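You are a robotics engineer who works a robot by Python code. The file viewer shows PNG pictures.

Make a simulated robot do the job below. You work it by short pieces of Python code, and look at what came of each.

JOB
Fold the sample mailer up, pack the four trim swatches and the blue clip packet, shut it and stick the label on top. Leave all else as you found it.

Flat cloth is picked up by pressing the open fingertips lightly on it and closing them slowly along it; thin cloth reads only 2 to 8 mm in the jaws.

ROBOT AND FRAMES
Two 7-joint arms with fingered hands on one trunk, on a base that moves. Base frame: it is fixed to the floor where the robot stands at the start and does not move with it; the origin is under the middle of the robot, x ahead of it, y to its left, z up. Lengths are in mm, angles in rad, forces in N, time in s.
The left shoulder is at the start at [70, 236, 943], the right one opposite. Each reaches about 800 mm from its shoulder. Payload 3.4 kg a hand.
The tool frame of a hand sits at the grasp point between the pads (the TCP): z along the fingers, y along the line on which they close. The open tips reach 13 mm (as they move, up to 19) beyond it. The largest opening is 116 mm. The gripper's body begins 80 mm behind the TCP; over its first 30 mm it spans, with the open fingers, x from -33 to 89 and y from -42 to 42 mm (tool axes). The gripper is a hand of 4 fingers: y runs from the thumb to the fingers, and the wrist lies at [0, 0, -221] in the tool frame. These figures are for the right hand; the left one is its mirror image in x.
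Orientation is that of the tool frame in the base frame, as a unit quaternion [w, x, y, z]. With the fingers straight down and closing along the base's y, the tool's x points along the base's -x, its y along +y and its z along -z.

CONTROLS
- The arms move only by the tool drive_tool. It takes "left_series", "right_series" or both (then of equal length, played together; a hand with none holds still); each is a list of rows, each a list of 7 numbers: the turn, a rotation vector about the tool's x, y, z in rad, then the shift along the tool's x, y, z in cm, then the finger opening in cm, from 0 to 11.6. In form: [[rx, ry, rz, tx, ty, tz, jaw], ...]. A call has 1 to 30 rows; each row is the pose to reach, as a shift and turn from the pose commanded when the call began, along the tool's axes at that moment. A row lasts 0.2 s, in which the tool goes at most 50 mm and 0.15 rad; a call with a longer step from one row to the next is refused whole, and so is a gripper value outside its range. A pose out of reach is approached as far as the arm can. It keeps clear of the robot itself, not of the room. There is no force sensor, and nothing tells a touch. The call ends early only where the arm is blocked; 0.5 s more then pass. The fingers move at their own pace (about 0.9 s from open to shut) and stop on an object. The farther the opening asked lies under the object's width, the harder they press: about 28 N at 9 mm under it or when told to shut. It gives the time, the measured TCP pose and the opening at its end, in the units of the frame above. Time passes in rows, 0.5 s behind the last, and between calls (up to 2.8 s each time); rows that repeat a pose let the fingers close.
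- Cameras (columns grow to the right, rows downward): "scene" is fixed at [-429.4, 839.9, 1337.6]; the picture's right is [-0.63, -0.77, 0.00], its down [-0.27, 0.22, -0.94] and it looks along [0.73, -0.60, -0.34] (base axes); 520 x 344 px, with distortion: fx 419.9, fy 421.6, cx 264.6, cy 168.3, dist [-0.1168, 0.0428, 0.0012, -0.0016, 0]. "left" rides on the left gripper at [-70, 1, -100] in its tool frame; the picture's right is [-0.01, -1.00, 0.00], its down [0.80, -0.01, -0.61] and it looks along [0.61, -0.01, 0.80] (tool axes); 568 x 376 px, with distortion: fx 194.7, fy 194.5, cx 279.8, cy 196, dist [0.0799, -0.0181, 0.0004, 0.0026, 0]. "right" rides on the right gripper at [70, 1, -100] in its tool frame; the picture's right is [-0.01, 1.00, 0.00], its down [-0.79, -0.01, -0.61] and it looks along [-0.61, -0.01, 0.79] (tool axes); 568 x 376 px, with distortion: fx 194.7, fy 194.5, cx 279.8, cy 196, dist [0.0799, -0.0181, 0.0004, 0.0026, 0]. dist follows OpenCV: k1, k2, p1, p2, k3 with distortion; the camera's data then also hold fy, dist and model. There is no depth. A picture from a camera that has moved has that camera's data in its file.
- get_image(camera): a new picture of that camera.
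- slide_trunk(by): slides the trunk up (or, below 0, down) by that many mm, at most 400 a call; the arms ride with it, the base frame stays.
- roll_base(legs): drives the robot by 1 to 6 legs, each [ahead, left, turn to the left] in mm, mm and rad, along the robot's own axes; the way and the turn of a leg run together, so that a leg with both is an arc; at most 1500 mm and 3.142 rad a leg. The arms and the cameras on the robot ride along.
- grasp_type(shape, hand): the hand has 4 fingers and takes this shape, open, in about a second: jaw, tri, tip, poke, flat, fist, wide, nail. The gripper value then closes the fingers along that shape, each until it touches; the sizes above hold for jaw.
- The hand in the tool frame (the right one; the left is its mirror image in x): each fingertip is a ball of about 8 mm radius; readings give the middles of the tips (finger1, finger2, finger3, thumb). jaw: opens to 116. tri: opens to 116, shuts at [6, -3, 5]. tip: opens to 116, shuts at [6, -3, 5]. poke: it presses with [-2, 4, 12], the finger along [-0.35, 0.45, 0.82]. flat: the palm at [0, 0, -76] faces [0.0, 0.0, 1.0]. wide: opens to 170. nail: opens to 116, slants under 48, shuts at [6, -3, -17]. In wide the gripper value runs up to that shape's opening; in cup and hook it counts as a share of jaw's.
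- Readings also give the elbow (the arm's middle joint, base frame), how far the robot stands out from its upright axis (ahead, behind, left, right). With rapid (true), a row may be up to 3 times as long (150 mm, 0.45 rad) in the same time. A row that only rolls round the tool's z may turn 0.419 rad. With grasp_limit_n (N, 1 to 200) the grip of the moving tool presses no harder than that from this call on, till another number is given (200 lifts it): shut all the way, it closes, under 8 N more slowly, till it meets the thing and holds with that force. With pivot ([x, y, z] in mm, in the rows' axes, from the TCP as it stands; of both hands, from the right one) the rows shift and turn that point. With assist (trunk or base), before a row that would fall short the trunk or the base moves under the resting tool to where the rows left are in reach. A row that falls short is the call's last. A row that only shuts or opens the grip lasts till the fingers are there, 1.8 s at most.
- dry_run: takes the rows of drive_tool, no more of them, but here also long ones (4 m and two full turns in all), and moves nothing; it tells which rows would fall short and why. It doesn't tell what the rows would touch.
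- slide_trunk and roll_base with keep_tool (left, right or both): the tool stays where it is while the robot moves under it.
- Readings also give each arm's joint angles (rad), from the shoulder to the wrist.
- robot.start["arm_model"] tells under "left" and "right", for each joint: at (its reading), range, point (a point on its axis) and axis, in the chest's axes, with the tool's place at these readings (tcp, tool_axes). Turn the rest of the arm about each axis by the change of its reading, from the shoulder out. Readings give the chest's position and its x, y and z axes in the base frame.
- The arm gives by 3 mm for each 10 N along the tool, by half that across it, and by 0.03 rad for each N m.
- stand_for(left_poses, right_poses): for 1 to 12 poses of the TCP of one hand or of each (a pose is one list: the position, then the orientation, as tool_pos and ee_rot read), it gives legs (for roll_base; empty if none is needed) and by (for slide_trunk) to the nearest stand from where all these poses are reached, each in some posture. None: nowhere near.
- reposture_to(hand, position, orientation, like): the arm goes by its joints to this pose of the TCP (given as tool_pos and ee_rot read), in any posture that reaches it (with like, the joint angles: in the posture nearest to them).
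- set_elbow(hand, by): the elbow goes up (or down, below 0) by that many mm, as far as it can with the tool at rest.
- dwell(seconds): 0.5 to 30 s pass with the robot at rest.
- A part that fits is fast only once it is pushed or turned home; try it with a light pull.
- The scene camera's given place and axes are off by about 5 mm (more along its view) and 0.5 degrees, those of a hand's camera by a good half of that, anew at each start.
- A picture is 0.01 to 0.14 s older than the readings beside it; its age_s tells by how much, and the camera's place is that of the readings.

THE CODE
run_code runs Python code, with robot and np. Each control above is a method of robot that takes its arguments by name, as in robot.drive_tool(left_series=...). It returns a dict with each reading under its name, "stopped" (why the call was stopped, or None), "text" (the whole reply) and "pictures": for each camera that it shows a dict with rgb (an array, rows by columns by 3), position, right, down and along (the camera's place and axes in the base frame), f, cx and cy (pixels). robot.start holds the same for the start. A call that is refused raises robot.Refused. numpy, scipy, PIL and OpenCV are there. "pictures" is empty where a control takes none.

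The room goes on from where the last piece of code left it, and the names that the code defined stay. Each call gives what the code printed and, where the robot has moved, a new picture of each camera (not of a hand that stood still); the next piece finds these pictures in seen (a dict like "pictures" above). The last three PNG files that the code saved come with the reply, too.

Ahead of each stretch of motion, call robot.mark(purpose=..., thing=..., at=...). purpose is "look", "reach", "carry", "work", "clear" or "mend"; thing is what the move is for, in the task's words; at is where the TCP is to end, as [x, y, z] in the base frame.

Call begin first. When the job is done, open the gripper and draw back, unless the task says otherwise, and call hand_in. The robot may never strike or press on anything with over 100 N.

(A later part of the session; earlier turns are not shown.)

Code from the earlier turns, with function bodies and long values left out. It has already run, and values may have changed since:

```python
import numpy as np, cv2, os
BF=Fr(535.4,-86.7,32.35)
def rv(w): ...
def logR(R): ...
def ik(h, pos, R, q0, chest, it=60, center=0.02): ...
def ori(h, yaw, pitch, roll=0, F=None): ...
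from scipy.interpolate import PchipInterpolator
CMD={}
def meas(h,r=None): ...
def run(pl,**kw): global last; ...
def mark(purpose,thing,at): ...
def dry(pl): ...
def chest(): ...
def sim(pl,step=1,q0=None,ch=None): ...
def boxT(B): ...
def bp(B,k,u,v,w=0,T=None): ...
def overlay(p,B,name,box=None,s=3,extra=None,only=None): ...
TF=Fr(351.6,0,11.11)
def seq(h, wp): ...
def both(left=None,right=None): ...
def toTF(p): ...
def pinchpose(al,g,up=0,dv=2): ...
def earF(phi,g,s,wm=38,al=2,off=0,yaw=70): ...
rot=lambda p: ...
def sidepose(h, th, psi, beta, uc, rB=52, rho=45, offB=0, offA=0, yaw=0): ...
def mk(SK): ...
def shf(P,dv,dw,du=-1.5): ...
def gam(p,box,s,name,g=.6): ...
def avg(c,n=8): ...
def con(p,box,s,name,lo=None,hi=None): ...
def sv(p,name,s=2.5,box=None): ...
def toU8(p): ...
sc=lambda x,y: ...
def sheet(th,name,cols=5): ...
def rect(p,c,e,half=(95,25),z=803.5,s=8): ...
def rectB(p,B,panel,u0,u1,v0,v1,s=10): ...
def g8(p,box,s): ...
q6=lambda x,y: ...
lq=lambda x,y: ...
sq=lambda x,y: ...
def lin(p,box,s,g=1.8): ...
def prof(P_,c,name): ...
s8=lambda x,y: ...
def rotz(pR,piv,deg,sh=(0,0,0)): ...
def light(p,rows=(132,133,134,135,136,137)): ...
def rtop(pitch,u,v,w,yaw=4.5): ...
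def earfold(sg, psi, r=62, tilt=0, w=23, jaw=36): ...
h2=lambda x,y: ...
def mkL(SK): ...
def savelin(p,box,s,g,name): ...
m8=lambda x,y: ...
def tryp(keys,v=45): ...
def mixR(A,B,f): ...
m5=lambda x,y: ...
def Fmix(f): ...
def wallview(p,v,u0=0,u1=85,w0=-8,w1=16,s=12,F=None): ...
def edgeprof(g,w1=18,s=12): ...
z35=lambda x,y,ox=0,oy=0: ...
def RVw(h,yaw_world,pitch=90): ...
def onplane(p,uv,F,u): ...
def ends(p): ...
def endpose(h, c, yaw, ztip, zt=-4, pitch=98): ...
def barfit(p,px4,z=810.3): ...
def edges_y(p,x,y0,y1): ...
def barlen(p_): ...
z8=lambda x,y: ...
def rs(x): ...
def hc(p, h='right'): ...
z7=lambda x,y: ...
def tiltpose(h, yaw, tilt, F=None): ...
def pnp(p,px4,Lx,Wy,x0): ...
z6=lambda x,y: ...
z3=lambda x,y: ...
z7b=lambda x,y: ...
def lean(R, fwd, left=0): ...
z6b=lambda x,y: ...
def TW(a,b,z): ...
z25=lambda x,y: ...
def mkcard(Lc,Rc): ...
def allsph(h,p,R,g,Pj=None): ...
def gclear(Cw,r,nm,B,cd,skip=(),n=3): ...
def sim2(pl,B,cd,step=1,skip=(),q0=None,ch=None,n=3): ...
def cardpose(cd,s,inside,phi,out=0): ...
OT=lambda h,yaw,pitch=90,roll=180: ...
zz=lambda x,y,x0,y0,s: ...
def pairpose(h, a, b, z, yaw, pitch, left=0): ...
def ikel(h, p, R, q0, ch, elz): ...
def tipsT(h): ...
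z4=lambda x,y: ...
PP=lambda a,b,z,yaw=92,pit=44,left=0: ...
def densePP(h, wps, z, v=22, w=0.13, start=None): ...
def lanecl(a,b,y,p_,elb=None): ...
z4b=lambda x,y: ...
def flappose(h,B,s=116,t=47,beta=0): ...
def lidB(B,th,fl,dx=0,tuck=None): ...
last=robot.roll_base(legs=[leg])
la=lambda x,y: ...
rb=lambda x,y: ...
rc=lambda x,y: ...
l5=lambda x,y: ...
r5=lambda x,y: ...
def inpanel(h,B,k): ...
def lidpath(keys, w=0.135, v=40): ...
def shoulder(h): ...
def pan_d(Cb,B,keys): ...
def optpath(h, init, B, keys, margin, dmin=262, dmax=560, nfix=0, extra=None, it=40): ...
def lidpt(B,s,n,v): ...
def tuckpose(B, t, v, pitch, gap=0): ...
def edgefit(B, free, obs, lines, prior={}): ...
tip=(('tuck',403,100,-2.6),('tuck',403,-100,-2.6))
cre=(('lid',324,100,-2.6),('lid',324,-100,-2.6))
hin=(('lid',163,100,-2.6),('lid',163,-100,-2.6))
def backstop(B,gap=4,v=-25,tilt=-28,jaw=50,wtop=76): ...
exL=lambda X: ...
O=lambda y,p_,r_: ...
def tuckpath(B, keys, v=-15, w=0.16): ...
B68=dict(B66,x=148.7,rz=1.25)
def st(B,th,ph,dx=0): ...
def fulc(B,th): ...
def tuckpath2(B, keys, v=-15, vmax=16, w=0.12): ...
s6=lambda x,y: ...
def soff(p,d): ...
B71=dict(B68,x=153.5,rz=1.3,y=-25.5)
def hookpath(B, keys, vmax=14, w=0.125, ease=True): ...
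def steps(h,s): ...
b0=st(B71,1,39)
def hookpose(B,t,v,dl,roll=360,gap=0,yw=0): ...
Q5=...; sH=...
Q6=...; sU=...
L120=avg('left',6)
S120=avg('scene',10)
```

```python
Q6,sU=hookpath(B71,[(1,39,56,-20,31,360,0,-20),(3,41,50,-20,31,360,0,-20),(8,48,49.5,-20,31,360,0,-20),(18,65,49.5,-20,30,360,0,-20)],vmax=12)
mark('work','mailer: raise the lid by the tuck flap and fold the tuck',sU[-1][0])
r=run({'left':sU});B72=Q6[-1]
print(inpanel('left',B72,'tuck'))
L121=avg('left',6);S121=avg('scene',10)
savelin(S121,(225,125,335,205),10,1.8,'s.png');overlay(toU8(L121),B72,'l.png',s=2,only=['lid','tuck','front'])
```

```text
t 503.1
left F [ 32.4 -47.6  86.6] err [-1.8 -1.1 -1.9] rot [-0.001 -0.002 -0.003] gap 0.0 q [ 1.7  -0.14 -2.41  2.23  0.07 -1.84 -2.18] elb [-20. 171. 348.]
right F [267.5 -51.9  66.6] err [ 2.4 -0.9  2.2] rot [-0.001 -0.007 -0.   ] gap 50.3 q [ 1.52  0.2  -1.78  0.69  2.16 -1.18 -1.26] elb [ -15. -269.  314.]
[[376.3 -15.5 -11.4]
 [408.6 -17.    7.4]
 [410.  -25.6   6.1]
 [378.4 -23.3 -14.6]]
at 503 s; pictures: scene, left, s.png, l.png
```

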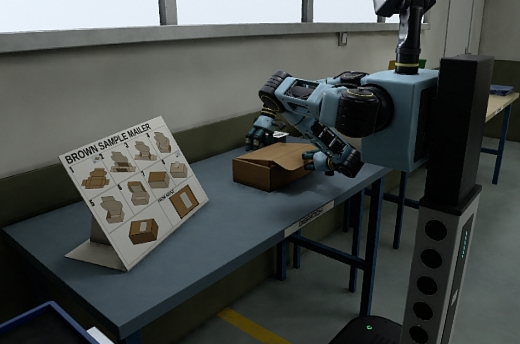

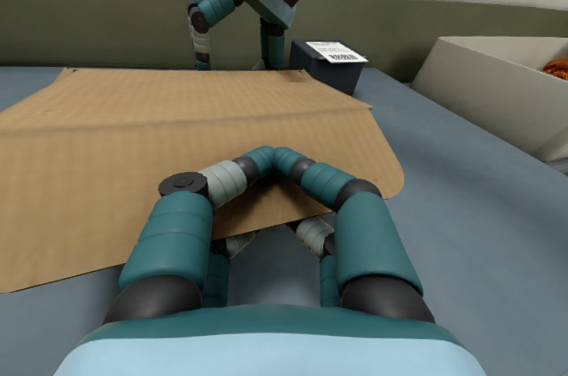

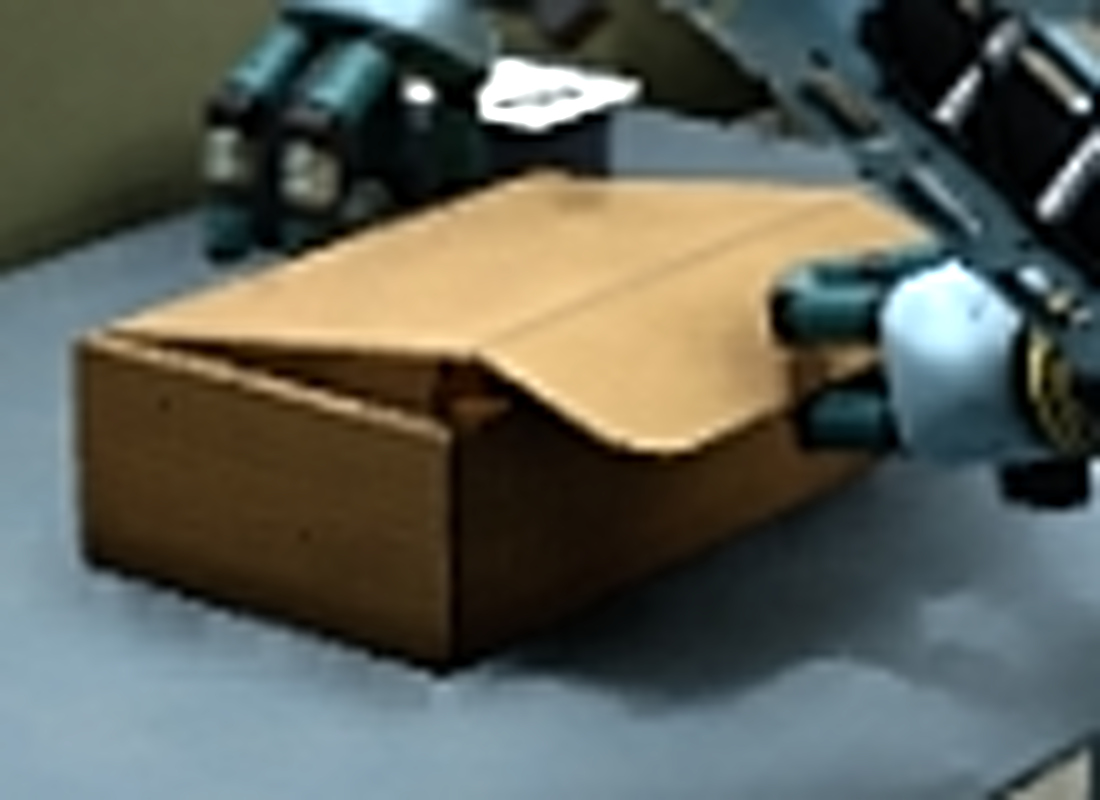

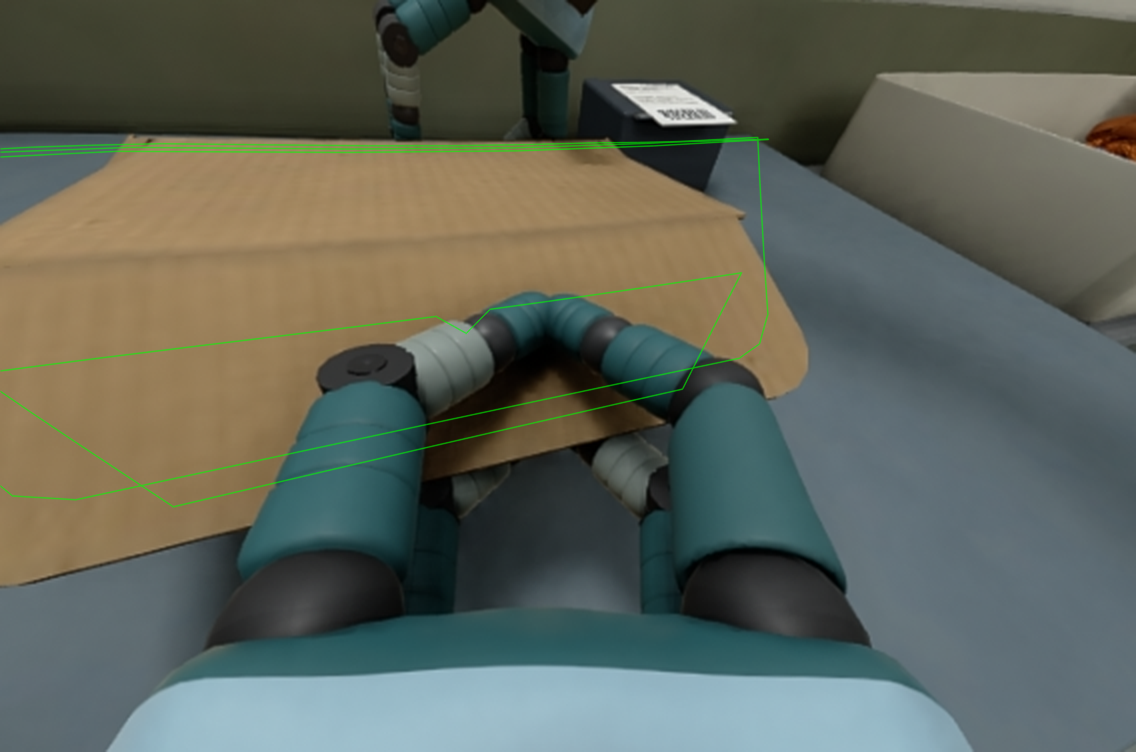

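```python
s10=lambda x,y:zz(x,y,225,125,10)
ln=[(L121,*tip,h2(100,562)),(L121,*tip,h2(600,441)),(L121,*cre,h2(5,268)),(L121,*cre,h2(600,228)),(L121,*hin,h2(200,137)),(L121,*hin,h2(590,141))]
B73=edgefit(st(B71,9,27,2),['x','lid','tuck','rz','y'],[(L121,('lid',324,-119,-2.6),h2(745,213)),(L121,('back',164,131,-2.6),h2(129,135)),(L121,('back',164,-131,-2.6),h2(610,139)),(S121,('front',-163,130,-2.6),s10(450,432)),(S121,('back',164,130,-2.6),s10(78,340)),(S121,('lid',324,119,-1.3),s10(478,356))],ln,{'x':5,'rz':2,'y':3})
print('theta',180-B73['back']-B73['lid'],inpanel('left',B73,'tuck'))
def tpinch(B,t,v,al,psi=0,dy=0):
    # left hand on the tuck's free edge; al: the wrist lies above the tuck's plane by so much; psi: the wrist lies to the left
    Rk,tk=boxT(B)['tuck'];Rk=BF.R@Rk;a,s_=np.radians([al,psi]);e=np.array([np.cos(s_),np.sin(s_),0]);c=np.array([-np.sin(s_),np.cos(s_),0]);z=-(e*np.cos(a)+np.array([0,0,-1.])*np.sin(a))
    z=Rk@z;x=-Rk@c;R=np.c_[x,np.cross(z,x),z];return BF.w(bp(B,'tuck',324+t,v,-1.3))-R@np.array([0,dy,5]),R
q0=np.array(last['left_joint angles'])
for psi in(0,20,35):
    q=q0.copy();q[6]+=1.57
    for th,ph,al in((6,20,22),(25,40,20),(45,62,20),(45,102,38)):
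        b=st(B73,th,ph);p,R=tpinch(b,62,-15,al,psi);q,e,a,Pj=ik('left',p,R,q,chest(),it=80)
        print(psi,th,ph,TF.l(p).round(),'pitch',np.degrees(np.arcsin(-R[2,2])).round(),q.round(2),round(e),round(a,2),'el',TF.l(Pj[3]).round(),'wr',TF.l(Pj[5]).round(),gclear(*allsph('left',p,R,6,Pj),b,None,skip=('tuck',),n=1))
```

```text
{'x': 152.8, 'lid': 82.1, 'tuck': 19.3, 'rz': 0.4, 'y': -23.9} res [-0.2  0.5  0.7  1.4 -1.1  0.7  1.5  0.4  0.8 -1.1 -1.  -0.7 -0.5  0.4  0.7 -0.1  0.1  0.7]
theta 8.550670998971285 [[360.5 -18.9  -2.5]
 [375.4 -20.6  31.9]
 [377.1 -29.3  31.6]
 [364.  -26.8  -3.7]]
0 6 20 [ 130. -154.   88.] pitch 8.0 [-0.    0.17 -1.32  2.03 -1.32 -1.39 -1.9 ] 0 0.0 el [-161.  135.   58.] wr [ -90. -155.  119.] [(41.0, 'table', 'knuc+')]
0 25 40 [ 144. -154.  137.] pitch 5.0 [-0.07  0.1  -1.22  2.11 -1.38 -1.29 -2.04] 0 0.0 el [-177.  115.   58.] wr [ -77. -155.  157.] [(49.7, 'front', 'tipb+')]
0 45 62 [ 176. -153.  181.] pitch 3.0 [ 0.1   0.06 -1.2   2.14 -1.24 -1.34 -2.14] 0 0.0 el [-131.  107.   60.] wr [ -45. -155.  192.] [(50.1, 'lid', 'tipc-')]
0 45 102 [ 202. -153.  145.] pitch -19.0 [ 0.16  0.15 -1.21  1.78 -1.67 -1.22 -1.58] 0 0.0 el [-113.  131.   64.] wr [  -7. -155.   73.] [(1.0, 'front', 'knub+')]
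20 6 20 [ 130. -152.   88.] pitch 9.0 [ 0.28  0.49 -1.47  2.24 -1.01 -1.27 -1.91] 0 0.0 el [-93. 220.  89.] wr [-78. -83. 122.] [(40.3, 'table', 'knub+')]
20 25 40 [ 144. -152.  137.] pitch 6.0 [ 0.24  0.46 -1.35  2.33 -0.97 -1.23 -2.06] 0 0.0 el [-99. 211.  84.] wr [-65. -82. 160.] [(44.4, 'lid', 'tipc-')]
20 45 62 [ 177. -152.  181.] pitch 4.0 [ 0.46  0.45 -1.34  2.35 -0.78 -1.31 -2.09] 0 0.0 el [-45. 209. 104.] wr [-33. -82. 196.] [(44.0, 'lid', 'tipc-')]
20 45 102 [ 202. -152.  145.] pitch -17.0 [ 0.26  0.4  -1.27  1.97 -1.48 -1.03 -1.8 ] 0 0.0 el [-91. 198.  82.] wr [ -2. -93.  82.] [(0.6, 'front', 'knub+')]
35 6 20 [ 130. -151.   88.] pitch 10.0 [ 0.54  0.7  -1.6   2.34 -0.81 -1.08 -1.87] 0 0.0 el [-51. 270. 137.] wr [-54. -34. 128.] [(35.6, 'front', 'tipc+')]
35 25 40 [ 145. -151.  138.] pitch 8.0 [ 0.56  0.7  -1.49  2.43 -0.71 -1.08 -1.97] 0 0.0 el [-44. 271. 142.] wr [-40. -33. 167.] [(40.5, 'lid', 'tipc-')]
35 45 62 [ 177. -151.  181.] pitch 6.0 [ 0.8   0.7  -1.5   2.44 -0.52 -1.12 -1.96] 0 0.0 el [ -3. 271. 176.] wr [ -9. -32. 203.] [(40.1, 'lid', 'tipc-')]
35 45 102 [ 203. -151.  145.] pitch -12.0 [ 0.46  0.59 -1.39  2.1  -1.25 -0.95 -1.96] 0 0.0 el [-54. 245. 118.] wr [ 10. -52. 100.] [(2.5, 'front', 'knub+')]
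at 503 s; pictures: none, as the robot has not moved
```

```python
b1=dict(B73);pG,RG=tpinch(b1,98,-15,20,30)
p0,R0=CMD['left'];Rm=mixR(R0,RG,.12) if 'mixR' in globals() else R0
init=seq('left',[(p0-30*R0[:,2]+[0,0,4],rv(logR(RG@R0.T)*.1)@R0,0,2),(p0-52*R0[:,2]+[0,0,5],rv(logR(RG@R0.T)*.35)@R0,0,3),(pG-4*RG[:,2],rv(logR(RG@R0.T)*.75)@R0,20,5),(pG,RG,36,3)])
for x in init: print(TF.l(x[0]).round(),TF.l(x[0]-221*x[1][:,2]).round(),gclear(*allsph('left',*x),b1,None,n=2))
print(steps('left',init))
rest=[(*tpinch(st(B73,th,ph),60,-15,al,30),0) for th,ph,al in((8.5,19,20),(20,32,18),(33,46,16),(45,62,20),(45,75,30),(45,88,38))]
dry({'left':init+rest})
q=np.array(last['left_joint angles'])
for p,R,j in init[::3]+rest:
    q,e,Pj=ikel('left',p,R,q,chest(),1120);print(q.round(2),round(e),TF.l(Pj[3]).round(),TF.l(Pj[5]).round(),'pitch',np.degrees(np.arcsin(-R[2,2])).round())
```

```text
[ 138. -156.   94.] [-65. -83. 141.] [(-0.1, 'tuck', 'tipc+'), (37.4, 'lid', 'tipc+')]
[ 124. -151.   99.] [-78. -77. 147.] [(2.6, 'tuck', 'disb-'), (51.1, 'lid', 'tipc+')]
[ 118. -149.  101.] [-84. -72. 150.] [(1.4, 'tuck', 'tipb-'), (57.3, 'lid', 'tipc+')]
[ 111. -146.  103.] [-89. -67. 152.] [(4.4, 'tuck', 'tipb-'), (63.0, 'front', 'tipc+')]
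[ 104. -144.  104.] [-95. -61. 155.] [(9.9, 'tuck', 'tipb+'), (65.4, 'table', 'knub+')]
[ 102. -145.  102.] [-96. -60. 152.] [(0.6, 'tuck', 'tipc+'), (57.0, 'table', 'knub+')]
[  99. -146.  100.] [-97. -58. 149.] [(-3.3, 'tuck', 'tipc+'), (52.3, 'table', 'knub+')]
[  97. -147.   97.] [-99. -57. 146.] [(-1.7, 'tuck', 'tipc+'), (48.0, 'table', 'knub+')]
[  94. -149.   95.] [-100.  -55.  143.] [(2.6, 'tuck', 'tipc+'), (44.3, 'table', 'knub+')]
[  92. -150.   92.] [-102.  -54.  139.] [(7.9, 'tuck', 'tipc+'), (41.0, 'table', 'knub+')]
[  93. -150.   92.] [-100.  -52.  137.] [(15.6, 'tuck', 'tipc+'), (36.7, 'table', 'knub+')]
[  94. -151.   92.] [-98. -50. 135.] [(17.6, 'tuck', 'tipc-'), (36.6, 'table', 'knub+')]
[  95. -152.   92.] [-96. -49. 132.] [(15.2, 'tuck', 'tipc-'), (37.1, 'table', 'knub+')]
(0.114, 16)
rows 19 left hand would fall short: row 4, 5, 6, 7, 8, 9, 10, 11, 12, 13 (row 4: the arm would meet the robot's body; short by 4.0 mm and 0.052 rad; another posture of the arm reaches the last pose; with assist the robot looks for a place from which the rows are in reach)
[ 1.59  0.01 -2.34  2.28 -0.07 -1.86 -2.29] 0 [106.  97. 318.] [-65. -83. 141.] pitch 12.0
[ 1.59  0.01 -2.35  2.38 -0.09 -1.93 -2.  ] 0 [106.  99. 318.] [-90. -66. 153.] pitch 13.0
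[ 1.59 -0.01 -2.39  2.41 -0.12 -1.94 -1.65] 0 [106.  94. 318.] [-98. -58. 149.] pitch 13.0
[ 1.59 -0.06 -2.44  2.39 -0.15 -1.95 -1.27] 0 [104.  81. 318.] [-102.  -54.  139.] pitch 12.0
[ 1.6  -0.05 -2.47  2.38 -0.21 -1.92 -0.92] 0 [105.  85. 318.] [-97. -49. 132.] pitch 11.0
[ 1.59  0.15 -2.4   2.35 -0.3  -1.74 -1.04] 0 [106. 136. 318.] [-59. -48. 141.] pitch 11.0
[ 1.59  0.24 -2.34  2.39 -0.36 -1.72 -1.14] 0 [103. 160. 318.] [-53. -47. 157.] pitch 8.0
[ 1.58  0.35 -2.25  2.42 -0.41 -1.64 -1.24] 0 [ 97. 189. 318.] [-37. -46. 177.] pitch 5.0
[ 1.57  0.45 -2.12  2.42 -0.35 -1.53 -1.36] 0 [ 89. 213. 318.] [-16. -48. 201.] pitch 5.0
[ 1.58  0.37 -2.19  2.35 -0.37 -1.61 -1.4 ] 0 [ 96. 192. 318.] [-16. -57. 182.] pitch 3.0
[ 1.58  0.26 -2.27  2.26 -0.41 -1.72 -1.39] 0 [102. 165. 318.] [-12. -65. 154.] pitch -1.0
at 503 s; pictures: scene
```

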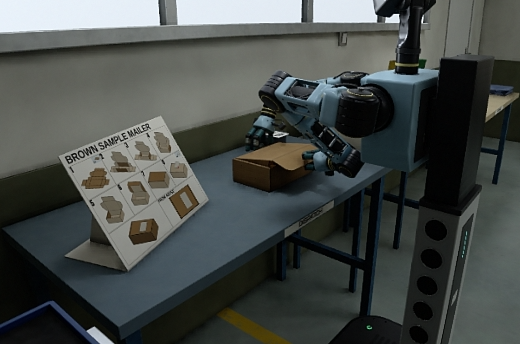

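```python
def exChest(X):
    c=TF.l(X);ch=TF.l(chest()[:3]);d=np.c_[np.maximum(c[:,0]-(ch[0]+100),0),np.maximum(np.abs(c[:,1]-ch[1])-135,0),np.maximum(ch[2]-165-c[:,2],0)]
    return np.minimum(np.linalg.norm(d,axis=1)-6,c[:,2]-8)
PSI=38
pG,RG=tpinch(b1,96,-15,16,PSI)
init=seq('left',[(p0-26*R0[:,2]+[0,0,2],mixR(R0,RG,.1),0,2),(p0-50*R0[:,2]+[0,0,0],mixR(R0,RG,.33),0,3),(pG-TF.R@[10,0,0],mixR(R0,RG,.75),12,5),(pG,RG,36,3)])
sG=optpath('left',init,b1,['tuck','lid','front'],[-1,0,1,3]+[6]*(len(init)-4),extra=exChest,it=20)
for x in sG: print(TF.l(x[0]).round(),TF.l(x[0]-221*x[1][:,2]).round(),gclear(*allsph('left',*x),b1,None,n=2))
print(steps('left',sG))
rest=[(*tpinch(st(B73,th,ph),57,-15,al,PSI),0) for th,ph,al in((8.5,19,18),(20,32,17),(33,46,16),(45,62,20),(45,75,29),(45,88,37))]
dry({'left':sG+rest})
```

```text
[ 146. -159.   94.] [-58. -85. 139.] [(-1.1, 'tuck', 'tipc+'), (30.5, 'lid', 'tipc+')]
[ 136. -156.   97.] [-66. -77. 140.] [(0.6, 'tuck', 'disb-'), (39.9, 'lid', 'tipc+')]
[ 125. -152.   98.] [-74. -66. 138.] [(2.1, 'tuck', 'disb-'), (50.0, 'lid', 'tipc+')]
[ 115. -149.   99.] [-81. -53. 134.] [(2.9, 'tuck', 'tipb-'), (58.7, 'front', 'tipc+')]
[ 108. -146.  102.] [-85. -41. 130.] [(6.7, 'tuck', 'disc+'), (59.2, 'table', 'knub+')]
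[ 100. -145.  105.] [-89. -32. 125.] [(5.9, 'tuck', 'disc+'), (55.3, 'table', 'knub+')]
[  94. -144.  106.] [-92. -25. 121.] [(6.4, 'tuck', 'tipc+'), (52.4, 'table', 'knub+')]
[  88. -144.  104.] [-95. -22. 119.] [(6.4, 'tuck', 'tipc+'), (49.0, 'table', 'knub+')]
[  86. -145.  101.] [-95. -21. 118.] [(6.4, 'tuck', 'tipc+'), (45.5, 'table', 'knub+')]
[  88. -147.   98.] [-92. -21. 117.] [(6.1, 'tuck', 'tipc+'), (42.8, 'table', 'knub+')]
[  91. -149.   95.] [-88. -21. 118.] [(14.1, 'tuck', 'tipc+'), (34.8, 'table', 'knub+')]
[  95. -150.   93.] [-83. -21. 119.] [(16.7, 'tuck', 'tipc+'), (34.2, 'table', 'knub+')]
[  97. -151.   92.] [-79. -21. 120.] [(15.7, 'tuck', 'tipc-'), (34.2, 'table', 'knub+')]
(0.138, 11)
rows 19 every row is in reach
at 503 s; pictures: scene
```

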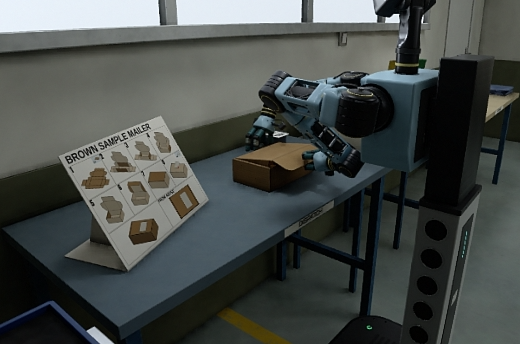

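```python
mark('mend','mailer: take the tuck flap by its free edge',sG[-1][0])
r=run({'left':sG})
L122=avg('left',6);S122=avg('scene',10)
savelin(S122,(225,125,335,205),10,1.8,'s.png');overlay(toU8(L122),b1,'l.png',s=2,only=['lid','tuck','front'])
```

```text
t 507.1
left F [-19.5 -38.9  89.7] err [ 1.1 -1.9 -2.1] rot [ 0.003 -0.003  0.004] gap 35.3 q [ 1.15  0.53 -2.24  2.38 -0.82 -1.45 -1.46] elb [-67. 350. 219.]
right F [266.2 -51.   67. ] err [ 1.1 -0.   2.6] rot [-0.001 -0.005 -0.002] gap 49.8 q [ 1.52  0.2  -1.78  0.7   2.16 -1.18 -1.25] elb [ -16. -270.  314.]
at 507 s; pictures: scene, left, s.png, l.png
```

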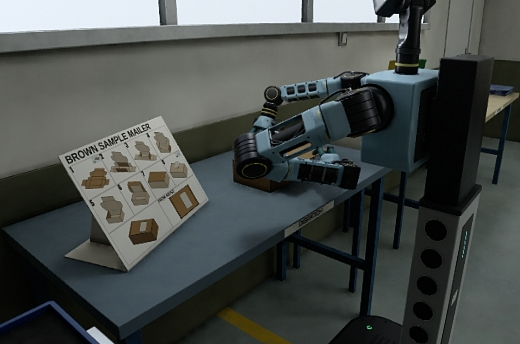

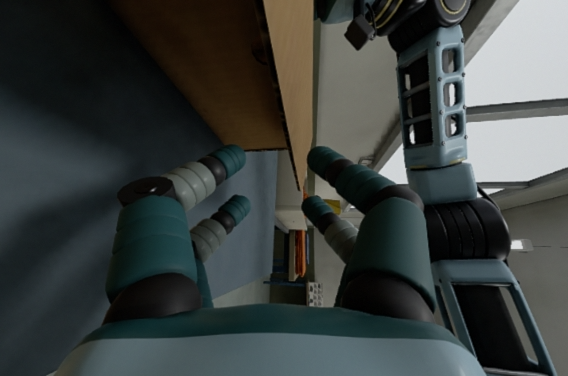

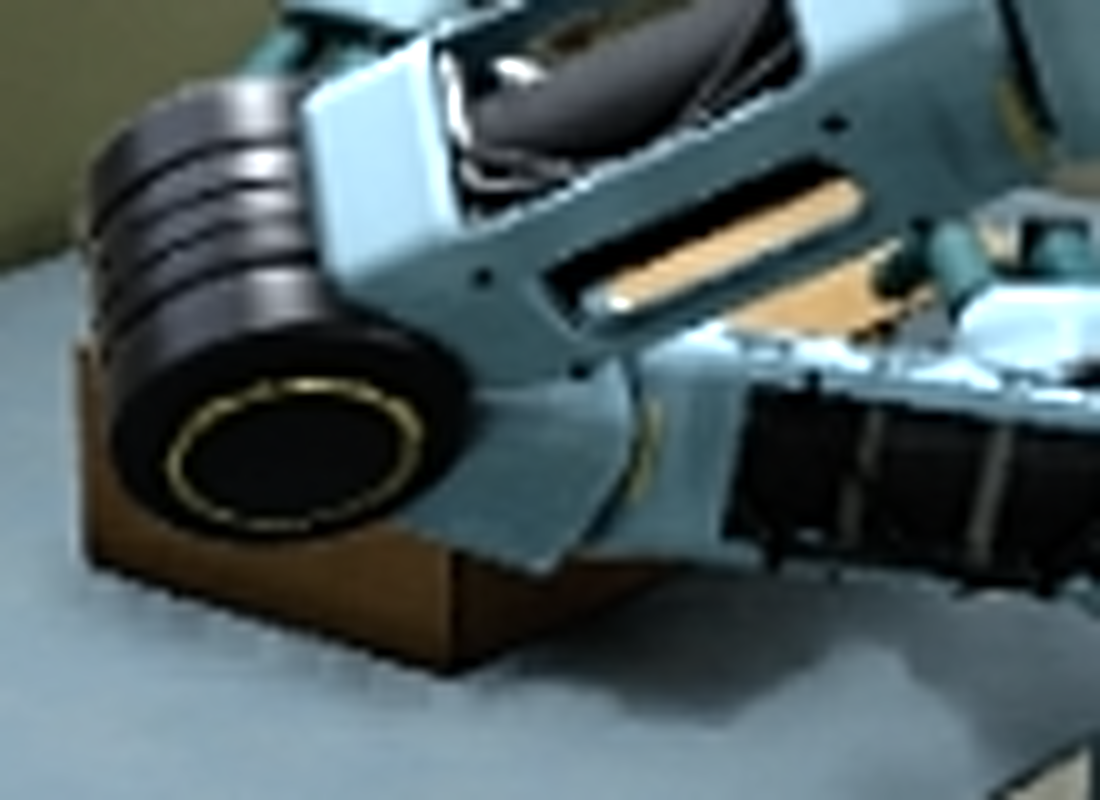

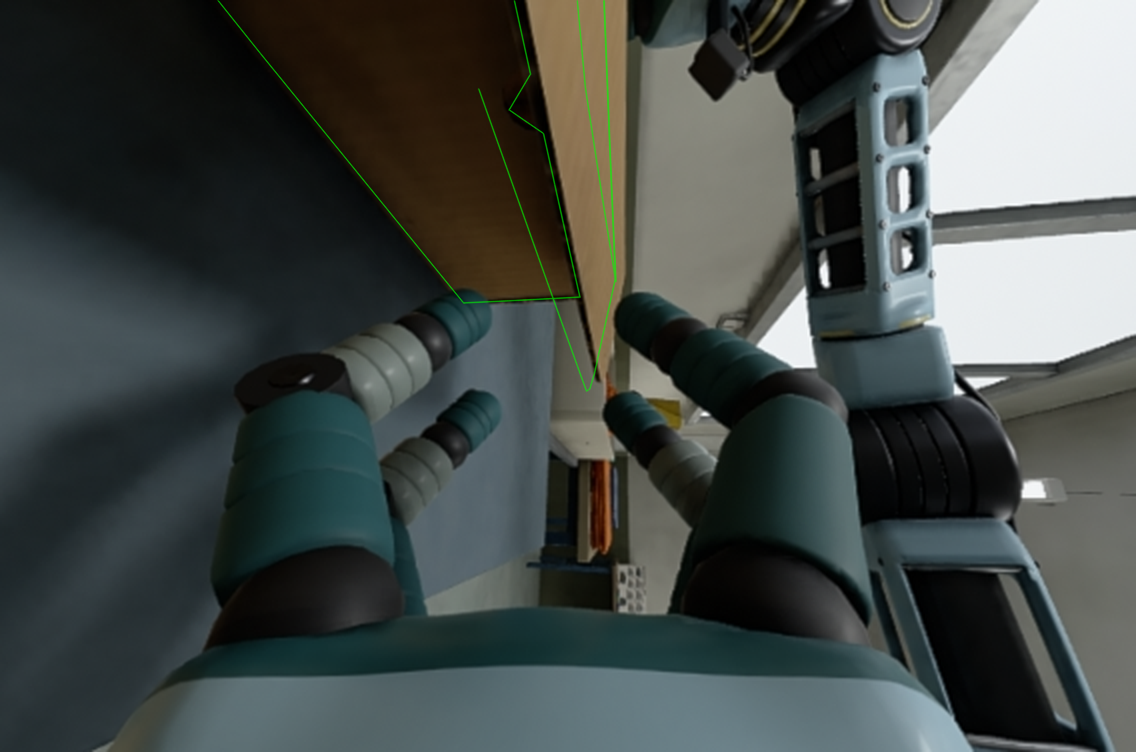

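```python
tipm=(('tuck',403,100,-1.3),('tuck',403,-100,-1.3));fb=(('base',-83,100,-2.6),('base',-83,-100,-2.6))
ln=[(L122,*tipm,h2(524,3)),(L122,*tipm,h2(596,375)),(L122,*cre,h2(626,10)),(L122,*cre,h2(624,270)),(L122,*fb,h2(214,2)),(L122,*fb,h2(440,285))]
B74=edgefit(b1,['x','lid','tuck','rz'],[(L122,('front',-163,-130,-2.6),h2(579,299))],ln,{'x':2,'rz':1})
print('theta',180-B74['back']-B74['lid'],inpanel('left',B74,'tuck'))
pP,RP=tpinch(B74,57,-15,15,PSI);pP=pP+BF.R@[-1,1.5,2]
mark('reach','mailer: tuck flap',pP)
r=run(both(left=[(pP-14*RP[:,2],RP,36,2),(pP,RP,36,2)]));print(inpanel('left',B74,'tuck'))
r=run(both(left=[(pP,RP,0,1)]),grasp_limit_n=16);print(inpanel('left',B74,'tuck'))
L123=avg('left',6);overlay(toU8(L123),B74,'l.png',s=2,only=['lid','tuck','front'])
```

```text
{'x': 154.4, 'lid': 80.9, 'tuck': 17.6, 'rz': -0.3} res [ 0.3  1.3 -0.3  1.3 -0.2  0.4 -0.3  1.5]
theta 9.773870150286072 [[414.    0.5  33.5]
 [438.3 -28.8  34. ]
 [427.8 -37.8 -15.7]
 [405.9  -8.6 -17.3]]
t 508.4
left F [ 19.6 -35.  105.4] err [ 1.4 -1.2 -2. ] rot [ 0.002 -0.006  0.001] gap 35.3 q [ 1.26  0.62 -2.17  2.38 -0.7  -1.29 -1.4 ] elb [-66. 368. 247.]
right F [266.2 -50.8  66.8] err [1.2 0.2 2.4] rot [-0.001 -0.005 -0.002] gap 50.0 q [ 1.52  0.2  -1.78  0.71  2.16 -1.18 -1.25] elb [ -16. -270.  314.]
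[[373.8   4.1  23.9]
 [398.5 -24.8  23.1]
 [386.4 -33.3 -26.3]
 [364.1  -4.4 -26.7]]
t 510.5
left F [ 19.8 -35.5 105.6] err [ 1.6 -1.7 -1.8] rot [ 0.001 -0.009  0.   ] gap 0.0 q [ 1.26  0.62 -2.17  2.38 -0.7  -1.29 -1.4 ] elb [-66. 368. 247.]
right F [266.2 -51.1  66.7] err [ 1.1 -0.1  2.3] rot [-0.001 -0.005 -0.002] gap 50.1 q [ 1.52  0.2  -1.78  0.71  2.16 -1.18 -1.25] elb [ -16. -270.  314.]
[[370.    1.1   6.5]
 [395.4 -28.2   6.7]
 [393.  -29.7  -7. ]
 [369.1  -1.5  -6.7]]
at 510 s; pictures: scene, left, l.png
```

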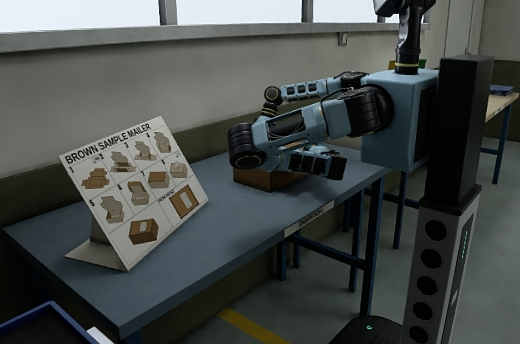

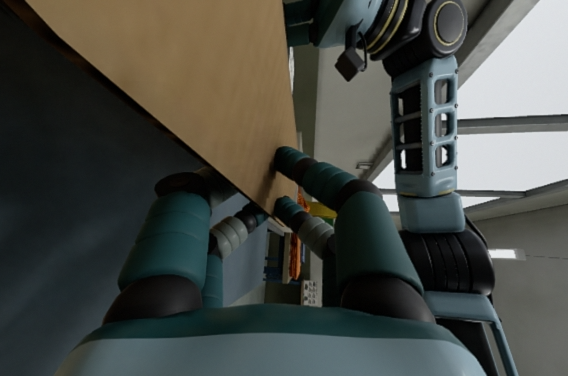

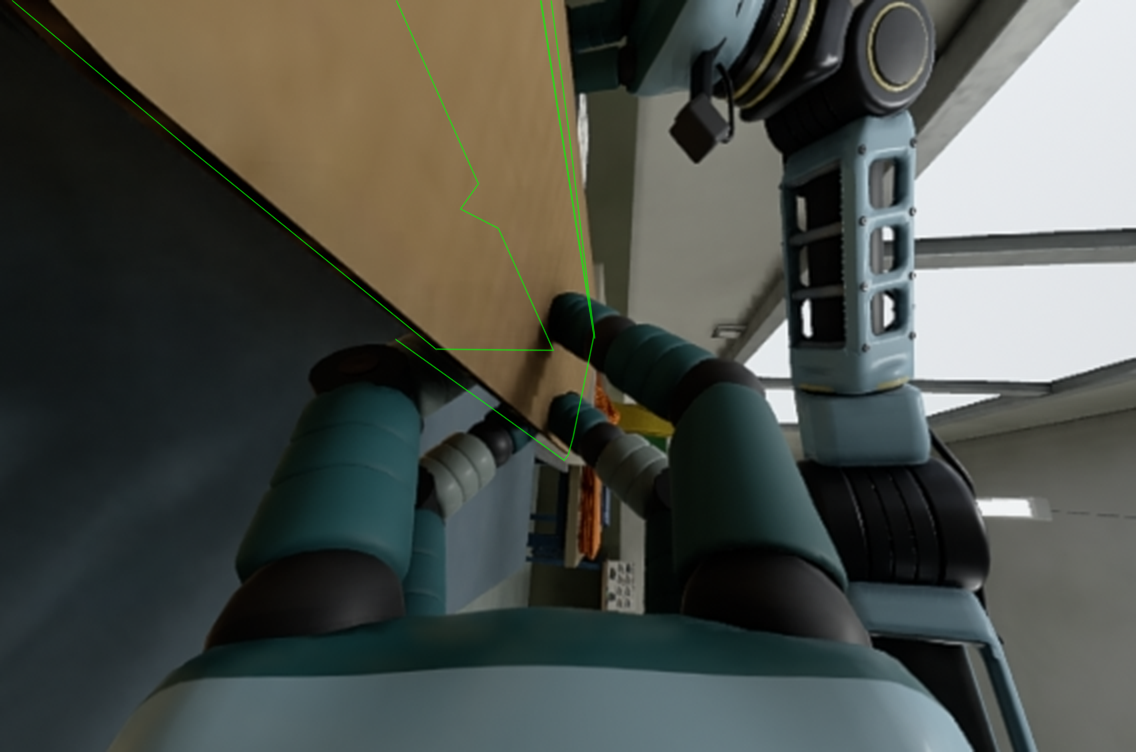

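```python
OFF=BF.R@np.array([-1,1.5,2])
def pinchpath(B,keys,vmax=16,w=.12,jaw=0):
    # keys: (theta,phi,t,v,alpha,psi)
    A=np.array(keys,float);P=[tpinch(st(B,*k[:2]),*k[2:]) for k in A]
    T=np.r_[0,np.cumsum([max(np.linalg.norm(a[0]-b[0])/vmax,np.linalg.norm(logR(a[1].T@b[1]))/w) for a,b in zip(P,P[1:])])]
    N=int(np.ceil(T[-1]+1));vel=np.ones(N);vel[0]=vel[-1]=.5;X=PchipInterpolator(T,A)(np.cumsum(vel)/vel.sum()*T[-1]*(1-1e-9))
    Q=[st(B,*k[:2]) for k in X];o=[tpinch(b,*k[2:]) for b,k in zip(Q,X)];return Q,[(p+OFF,R,jaw) for p,R in o]
Q7,s7=pinchpath(B74,[(9.8,17.6,57,-15,15,PSI),(18,28,57,-15,16,PSI),(26,40,57,-15,18,PSI)])
mark('work','mailer: raise the lid by the tuck flap and fold the tuck',s7[-1][0])
if dry({'left':s7}): r=run({'left':s7})
B75=Q7[-1];print(inpanel('left',B75,'tuck'))
L124=avg('left',6);S124=avg('scene',8);overlay(toU8(dict(L124,rgb=L124['rgb']*1.5)),B75,'l.png',s=2,only=['lid','tuck','front','dustR']);overlay(toU8(S124),B75,'s.png',box=(215,100,350,205),s=8,only=['lid','tuck','front','sideL'])
```

```text
rows 4 every row is in reach
t 511.8
left F [ 32.6 -34.7 142.7] err [-0.6 -0.8 -1.5] rot [-0.01   0.005 -0.002] gap 0.0 q [ 1.35  0.64 -2.13  2.44 -0.62 -1.3  -1.46] elb [-61. 369. 269.]
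right F [266.4 -51.1  67.4] err [ 1.3 -0.1  3. ] rot [-0.003 -0.005 -0.002] gap 50.0 q [ 1.52  0.2  -1.78  0.7   2.16 -1.18 -1.25] elb [ -13. -270.  314.]
[[372.8   2.2   7.2]
 [397.9 -26.7   4.4]
 [392.6 -29.5  -8.7]
 [371.1  -0.   -5.9]]
at 512 s; pictures: scene, left, l.png, s.png
```

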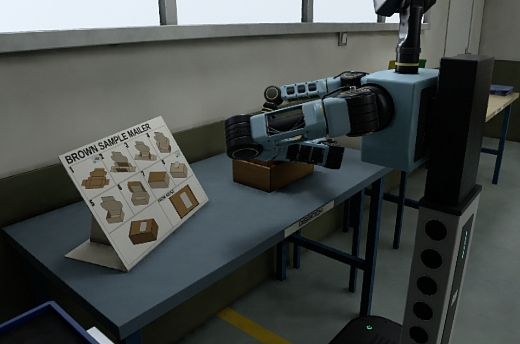

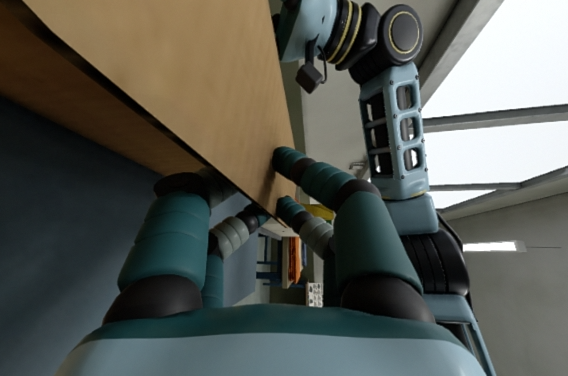

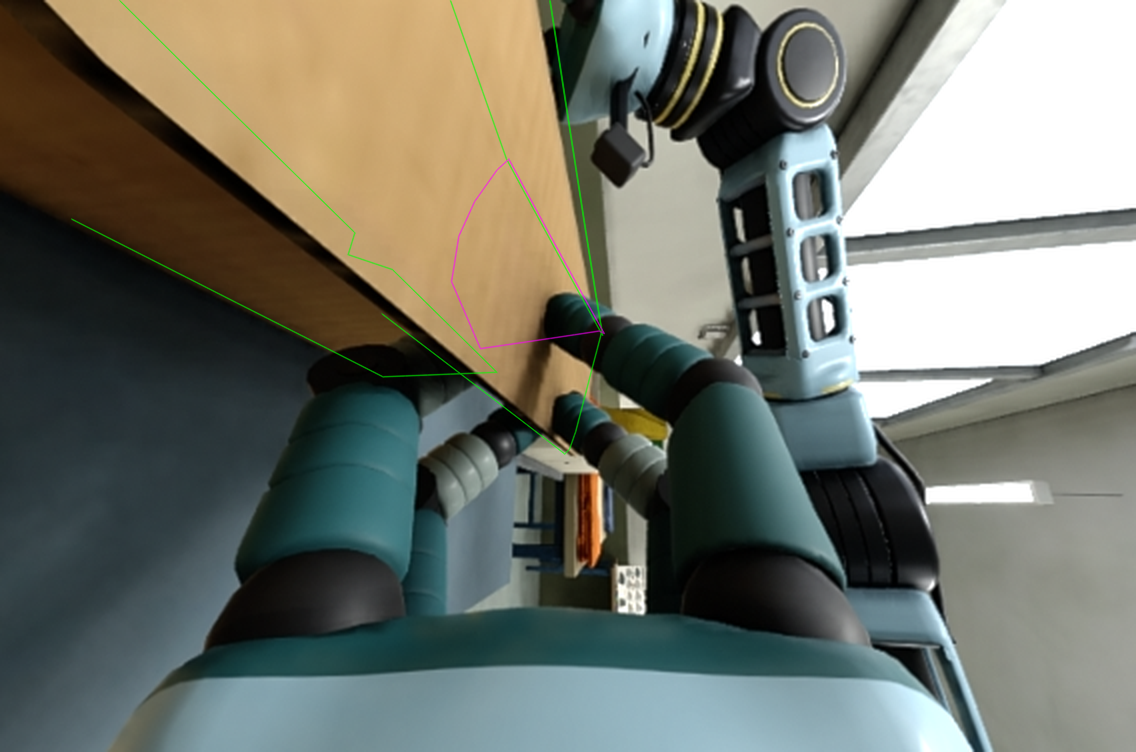

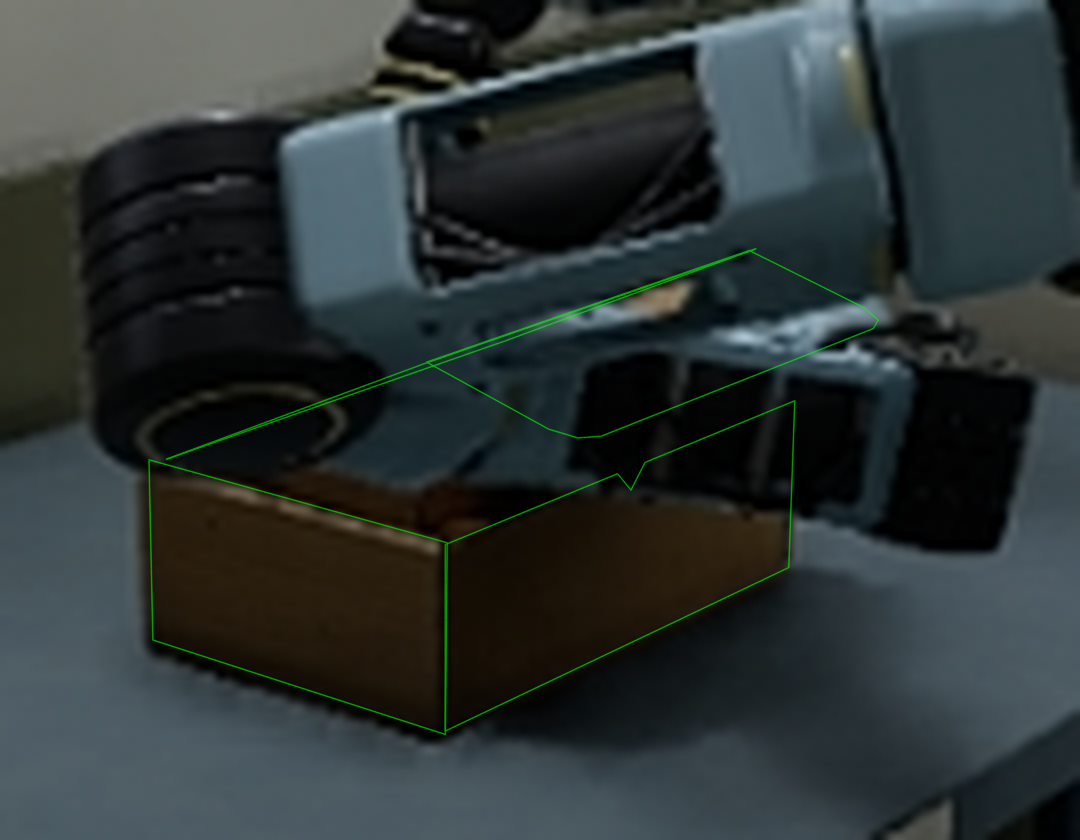

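```python
for th in(38,41,44): print(th,gclear(*allsph('right',*meas('right'),50),st(B74,th,80),None,n=3,skip=('back',)),[round(float(x),1) for x in pan_d(BF.l(meas('right')[0]+meas('right')[1]@[70,0,-100])[None],st(B74,th,80),['lid'])-20])
Q8,s8=pinchpath(B74,[(26,40,57,-15,18,PSI),(36,55,57,-15,21,PSI),(42,70,57,-15,26,PSI),(42,87,57,-15,33,PSI)])
for b,x in zip(Q8,s8): print(round(180-b['back']-b['lid'],1),round(b['tuck']),BF.l(x[0]).round(),gclear(*allsph('left',x[0],x[1],3),b,None,n=2),gclear(*allsph('left',x[0],x[1],3),b,None,n=1,skip=('tuck',)))
def tpush(B,t,v,al,psi,jaw,gap=0):
    # as tpinch, but the upper tips alone lie on the outer face
    p,R=tpinch(B,t,v,al,psi);sg=1 if R[2,1]>0 else -1
    return BF.w(bp(B,'tuck',324+t,v,-2.6-7-gap))-R@np.array([0,sg*(jaw/2+8),5]),R
b=Q8[-1];p,R=s8[-1][:2];print(R[:,1],inpanel('left',B75,'tuck')[2:].mean(0));Rk,tk=boxT(b)['tuck'];print((BF.l(p-OFF+R@[0,8.5*np.sign(R[2,1]),5])-tk)@Rk)
```

```text
38 [(-0.1, 'lid', 'disc+'), (15.9, 'dustR', 'knuc-'), (20.5, 'inR', 'knuc-')] [7.8]
41 [(-0.1, 'lid', 'disc+'), (15.9, 'dustR', 'knuc-'), (20.5, 'inR', 'knuc-')] [3.8]
44 [(-0.2, 'lid', 'cam'), (15.9, 'dustR', 'knuc-'), (20.5, 'inR', 'knuc-')] [-0.2]
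28.7 43 [ 37. -34. 151.] [(-2.5, 'tuck', 'tipb+'), (36.3, 'lid', 'tipc-')] [(36.3, 'lid', 'tipc-')]
34.3 52 [ 46. -34. 161.] [(-2.6, 'tuck', 'tipc+'), (35.7, 'lid', 'tipc-')] [(35.7, 'lid', 'tipc-')]
40.7 65 [ 59. -34. 169.] [(-2.9, 'tuck', 'tipb+'), (34.7, 'lid', 'tipc-')] [(34.7, 'lid', 'tipc-')]
42.0 76 [ 66. -34. 162.] [(-3.2, 'tuck', 'tipb+'), (33.7, 'lid', 'tipc-')] [(33.7, 'lid', 'tipc-')]
42.0 84 [ 71. -34. 156.] [(-3.9, 'tuck', 'midc+'), (28.0, 'front', 'knub+')] [(28.0, 'front', 'knub+')]
42.0 87 [ 73. -34. 154.] [(-4.7, 'tuck', 'midc+'), (23.9, 'front', 'knub+')] [(23.9, 'front', 'knub+')]
[ 0.22131893  0.38378849 -0.89650674] [381.85 -14.75  -7.3 ]
[377.35195796 -17.85016281  -8.42869983]
at 512 s; pictures: none, as the robot has not moved
```

```python
Q8,s8=pinchpath(B74,[(26,40,57,-15,18,PSI),(36,55,57,-15,21,PSI),(41,72,57,-15,26,PSI),(41,93,57,-15,30,PSI)],vmax=13,w=.1)
print([gclear(*allsph('left',x[0],x[1],3),b,None,n=1,skip=('tuck','lid'))[0] for b,x in zip(Q8,s8)][-3:])
def pushpath(B,keys,vmax=14,w=.125,off=OFF):
    # keys: (theta,phi,t,v,alpha,psi,jaw)
    A=np.array(keys,float);P=[tpush(st(B,*k[:2]),*k[2:]) for k in A]
    T=np.r_[0,np.cumsum([max(np.linalg.norm(a[0]-b[0])/vmax,np.linalg.norm(logR(a[1].T@b[1]))/w,abs(k[6]-l[6])/10) for a,b,k,l in zip(P,P[1:],A,A[1:])])]
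    N=int(np.ceil(T[-1]+1));vel=np.ones(N);vel[0]=vel[-1]=.5;X=PchipInterpolator(T,A)(np.cumsum(vel)/vel.sum()*T[-1]*(1-1e-9))
    Q=[st(B,*k[:2]) for k in X];o=[tpush(b,*k[2:]) for b,k in zip(Q,X)];return Q,[(p+off,R,k[6]) for (p,R),k in zip(o,X)]
Q9,s9=pushpath(B74,[(41,93,53.4,-18,30,38,1),(41,96,53,-18,38,36,30),(40,101,51,-18,58,30,52),(38,106,48,-18,88,20,52),(36,108,46,-18,108,14,52)])
for b,x in zip(Q9,s9):
    C,r_,nm=allsph('left',*x);lo=[i for i,n_ in enumerate(nm) if n_[-1]=='+']
    print(round(180-b['back']-b['lid'],1),round(b['tuck']),round(x[2]),BF.l(x[0]).round(),'pitch',np.degrees(np.arcsin(-x[1][2,2])).round(),gclear(C[lo],r_[lo],[nm[i] for i in lo],b,None,n=2),gclear(C,r_,nm,b,None,n=1))
dry({'left':s8+s9})
mark('work','mailer: fold the tuck flap',s8[-1][0])
r=run({'left':s8});B76=Q8[-1];print(inpanel('left',B76,'tuck'))
L125=avg('left',6);S125=avg('scene',8);overlay(toU8(dict(L125,rgb=L125['rgb']*1.5)),B76,'l.png',s=2,only=['lid','tuck','front','dustR']);overlay(toU8(S125),B76,'s.png',box=(215,100,350,205),s=8,only=['lid','tuck','front','sideL'])
```

```text
[(20.8, 'front', 'knub+'), (11.0, 'front', 'knub+'), (7.3, 'front', 'knub+')]
41.0 93 6 [ 77. -34. 145.] pitch -13.0 [(-0.9, 'tuck', 'midc+'), (5.3, 'front', 'knub+')] [(-0.9, 'tuck', 'midc+')]
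41.0 94 15 [ 79. -32. 140.] pitch -12.0 [(1.2, 'front', 'knub+'), (4.6, 'tuck', 'midc+')] [(1.0, 'tuck', 'tipb-')]
41.0 95 24 [ 81. -31. 136.] pitch -11.0 [(-1.8, 'front', 'midb+'), (8.8, 'tuck', 'midc+')] [(-1.8, 'front', 'midb+')]
41.0 97 34 [ 83. -29. 131.] pitch -9.0 [(-5.2, 'front', 'midb+'), (13.3, 'tuck', 'midc+')] [(-5.2, 'front', 'midb+')]
40.6 99 46 [ 83. -26. 124.] pitch -5.0 [(-6.8, 'front', 'disb+'), (17.0, 'tuck', 'disc+')] [(-6.8, 'front', 'disb+')]
40.0 101 52 [ 81. -24. 119.] pitch 0.0 [(-5.5, 'front', 'midc+'), (18.1, 'tuck', 'disc+')] [(-5.5, 'front', 'midc+')]
39.6 102 52 [ 78. -25. 118.] pitch 5.0 [(-6.3, 'front', 'disb+'), (15.2, 'tuck', 'tipc+')] [(-6.3, 'front', 'disb+')]
39.1 104 52 [ 75. -26. 117.] pitch 10.0 [(-8.0, 'front', 'tipb+'), (13.8, 'tuck', 'tipc+')] [(-8.0, 'front', 'tipb+')]
38.5 105 52 [ 72. -27. 116.] pitch 15.0 [(-2.9, 'front', 'tipb+'), (15.2, 'tuck', 'tipc+')] [(-2.9, 'front', 'tipb+')]
37.9 106 52 [ 69. -28. 116.] pitch 21.0 [(1.1, 'front', 'tipc+'), (18.0, 'tuck', 'tipc+')] [(0.7, 'tuck', 'tipb-')]
37.2 107 52 [ 66. -30. 116.] pitch 26.0 [(7.3, 'front', 'tipc+'), (22.2, 'tuck', 'tipc+')] [(0.6, 'tuck', 'tipc-')]
36.4 108 52 [ 62. -32. 116.] pitch 32.0 [(14.2, 'front', 'tipc+'), (27.2, 'tuck', 'tipc+')] [(0.6, 'tuck', 'tipc-')]
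36.0 108 52 [ 61. -33. 116.] pitch 35.0 [(17.6, 'front', 'tipc+'), (29.8, 'tuck', 'tipc+')] [(0.6, 'tuck', 'tipb-')]
rows 21 every row is in reach
t 513.9
left F [ 74.2 -36.5 145.4] err [-2.1 -2.1 -0.8] rot [-0.005 -0.005 -0.004] gap 0.3 q [ 1.31  0.49 -2.22  2.12 -1.02 -1.45 -1.55] elb [-49. 338. 251.]
right F [266.7 -52.6  65. ] err [ 1.6 -1.5  0.6] rot [-0.005 -0.006 -0.002] gap 50.2 q [ 1.52  0.2  -1.78  0.69  2.16 -1.18 -1.25] elb [ -13. -270.  314.]
[[374.8   1.6   4.3]
 [397.2 -28.1   2.1]
 [393.  -31.1  -9.8]
 [370.5  -1.6  -9.6]]
at 514 s; pictures: scene, left, l.png, s.png
```

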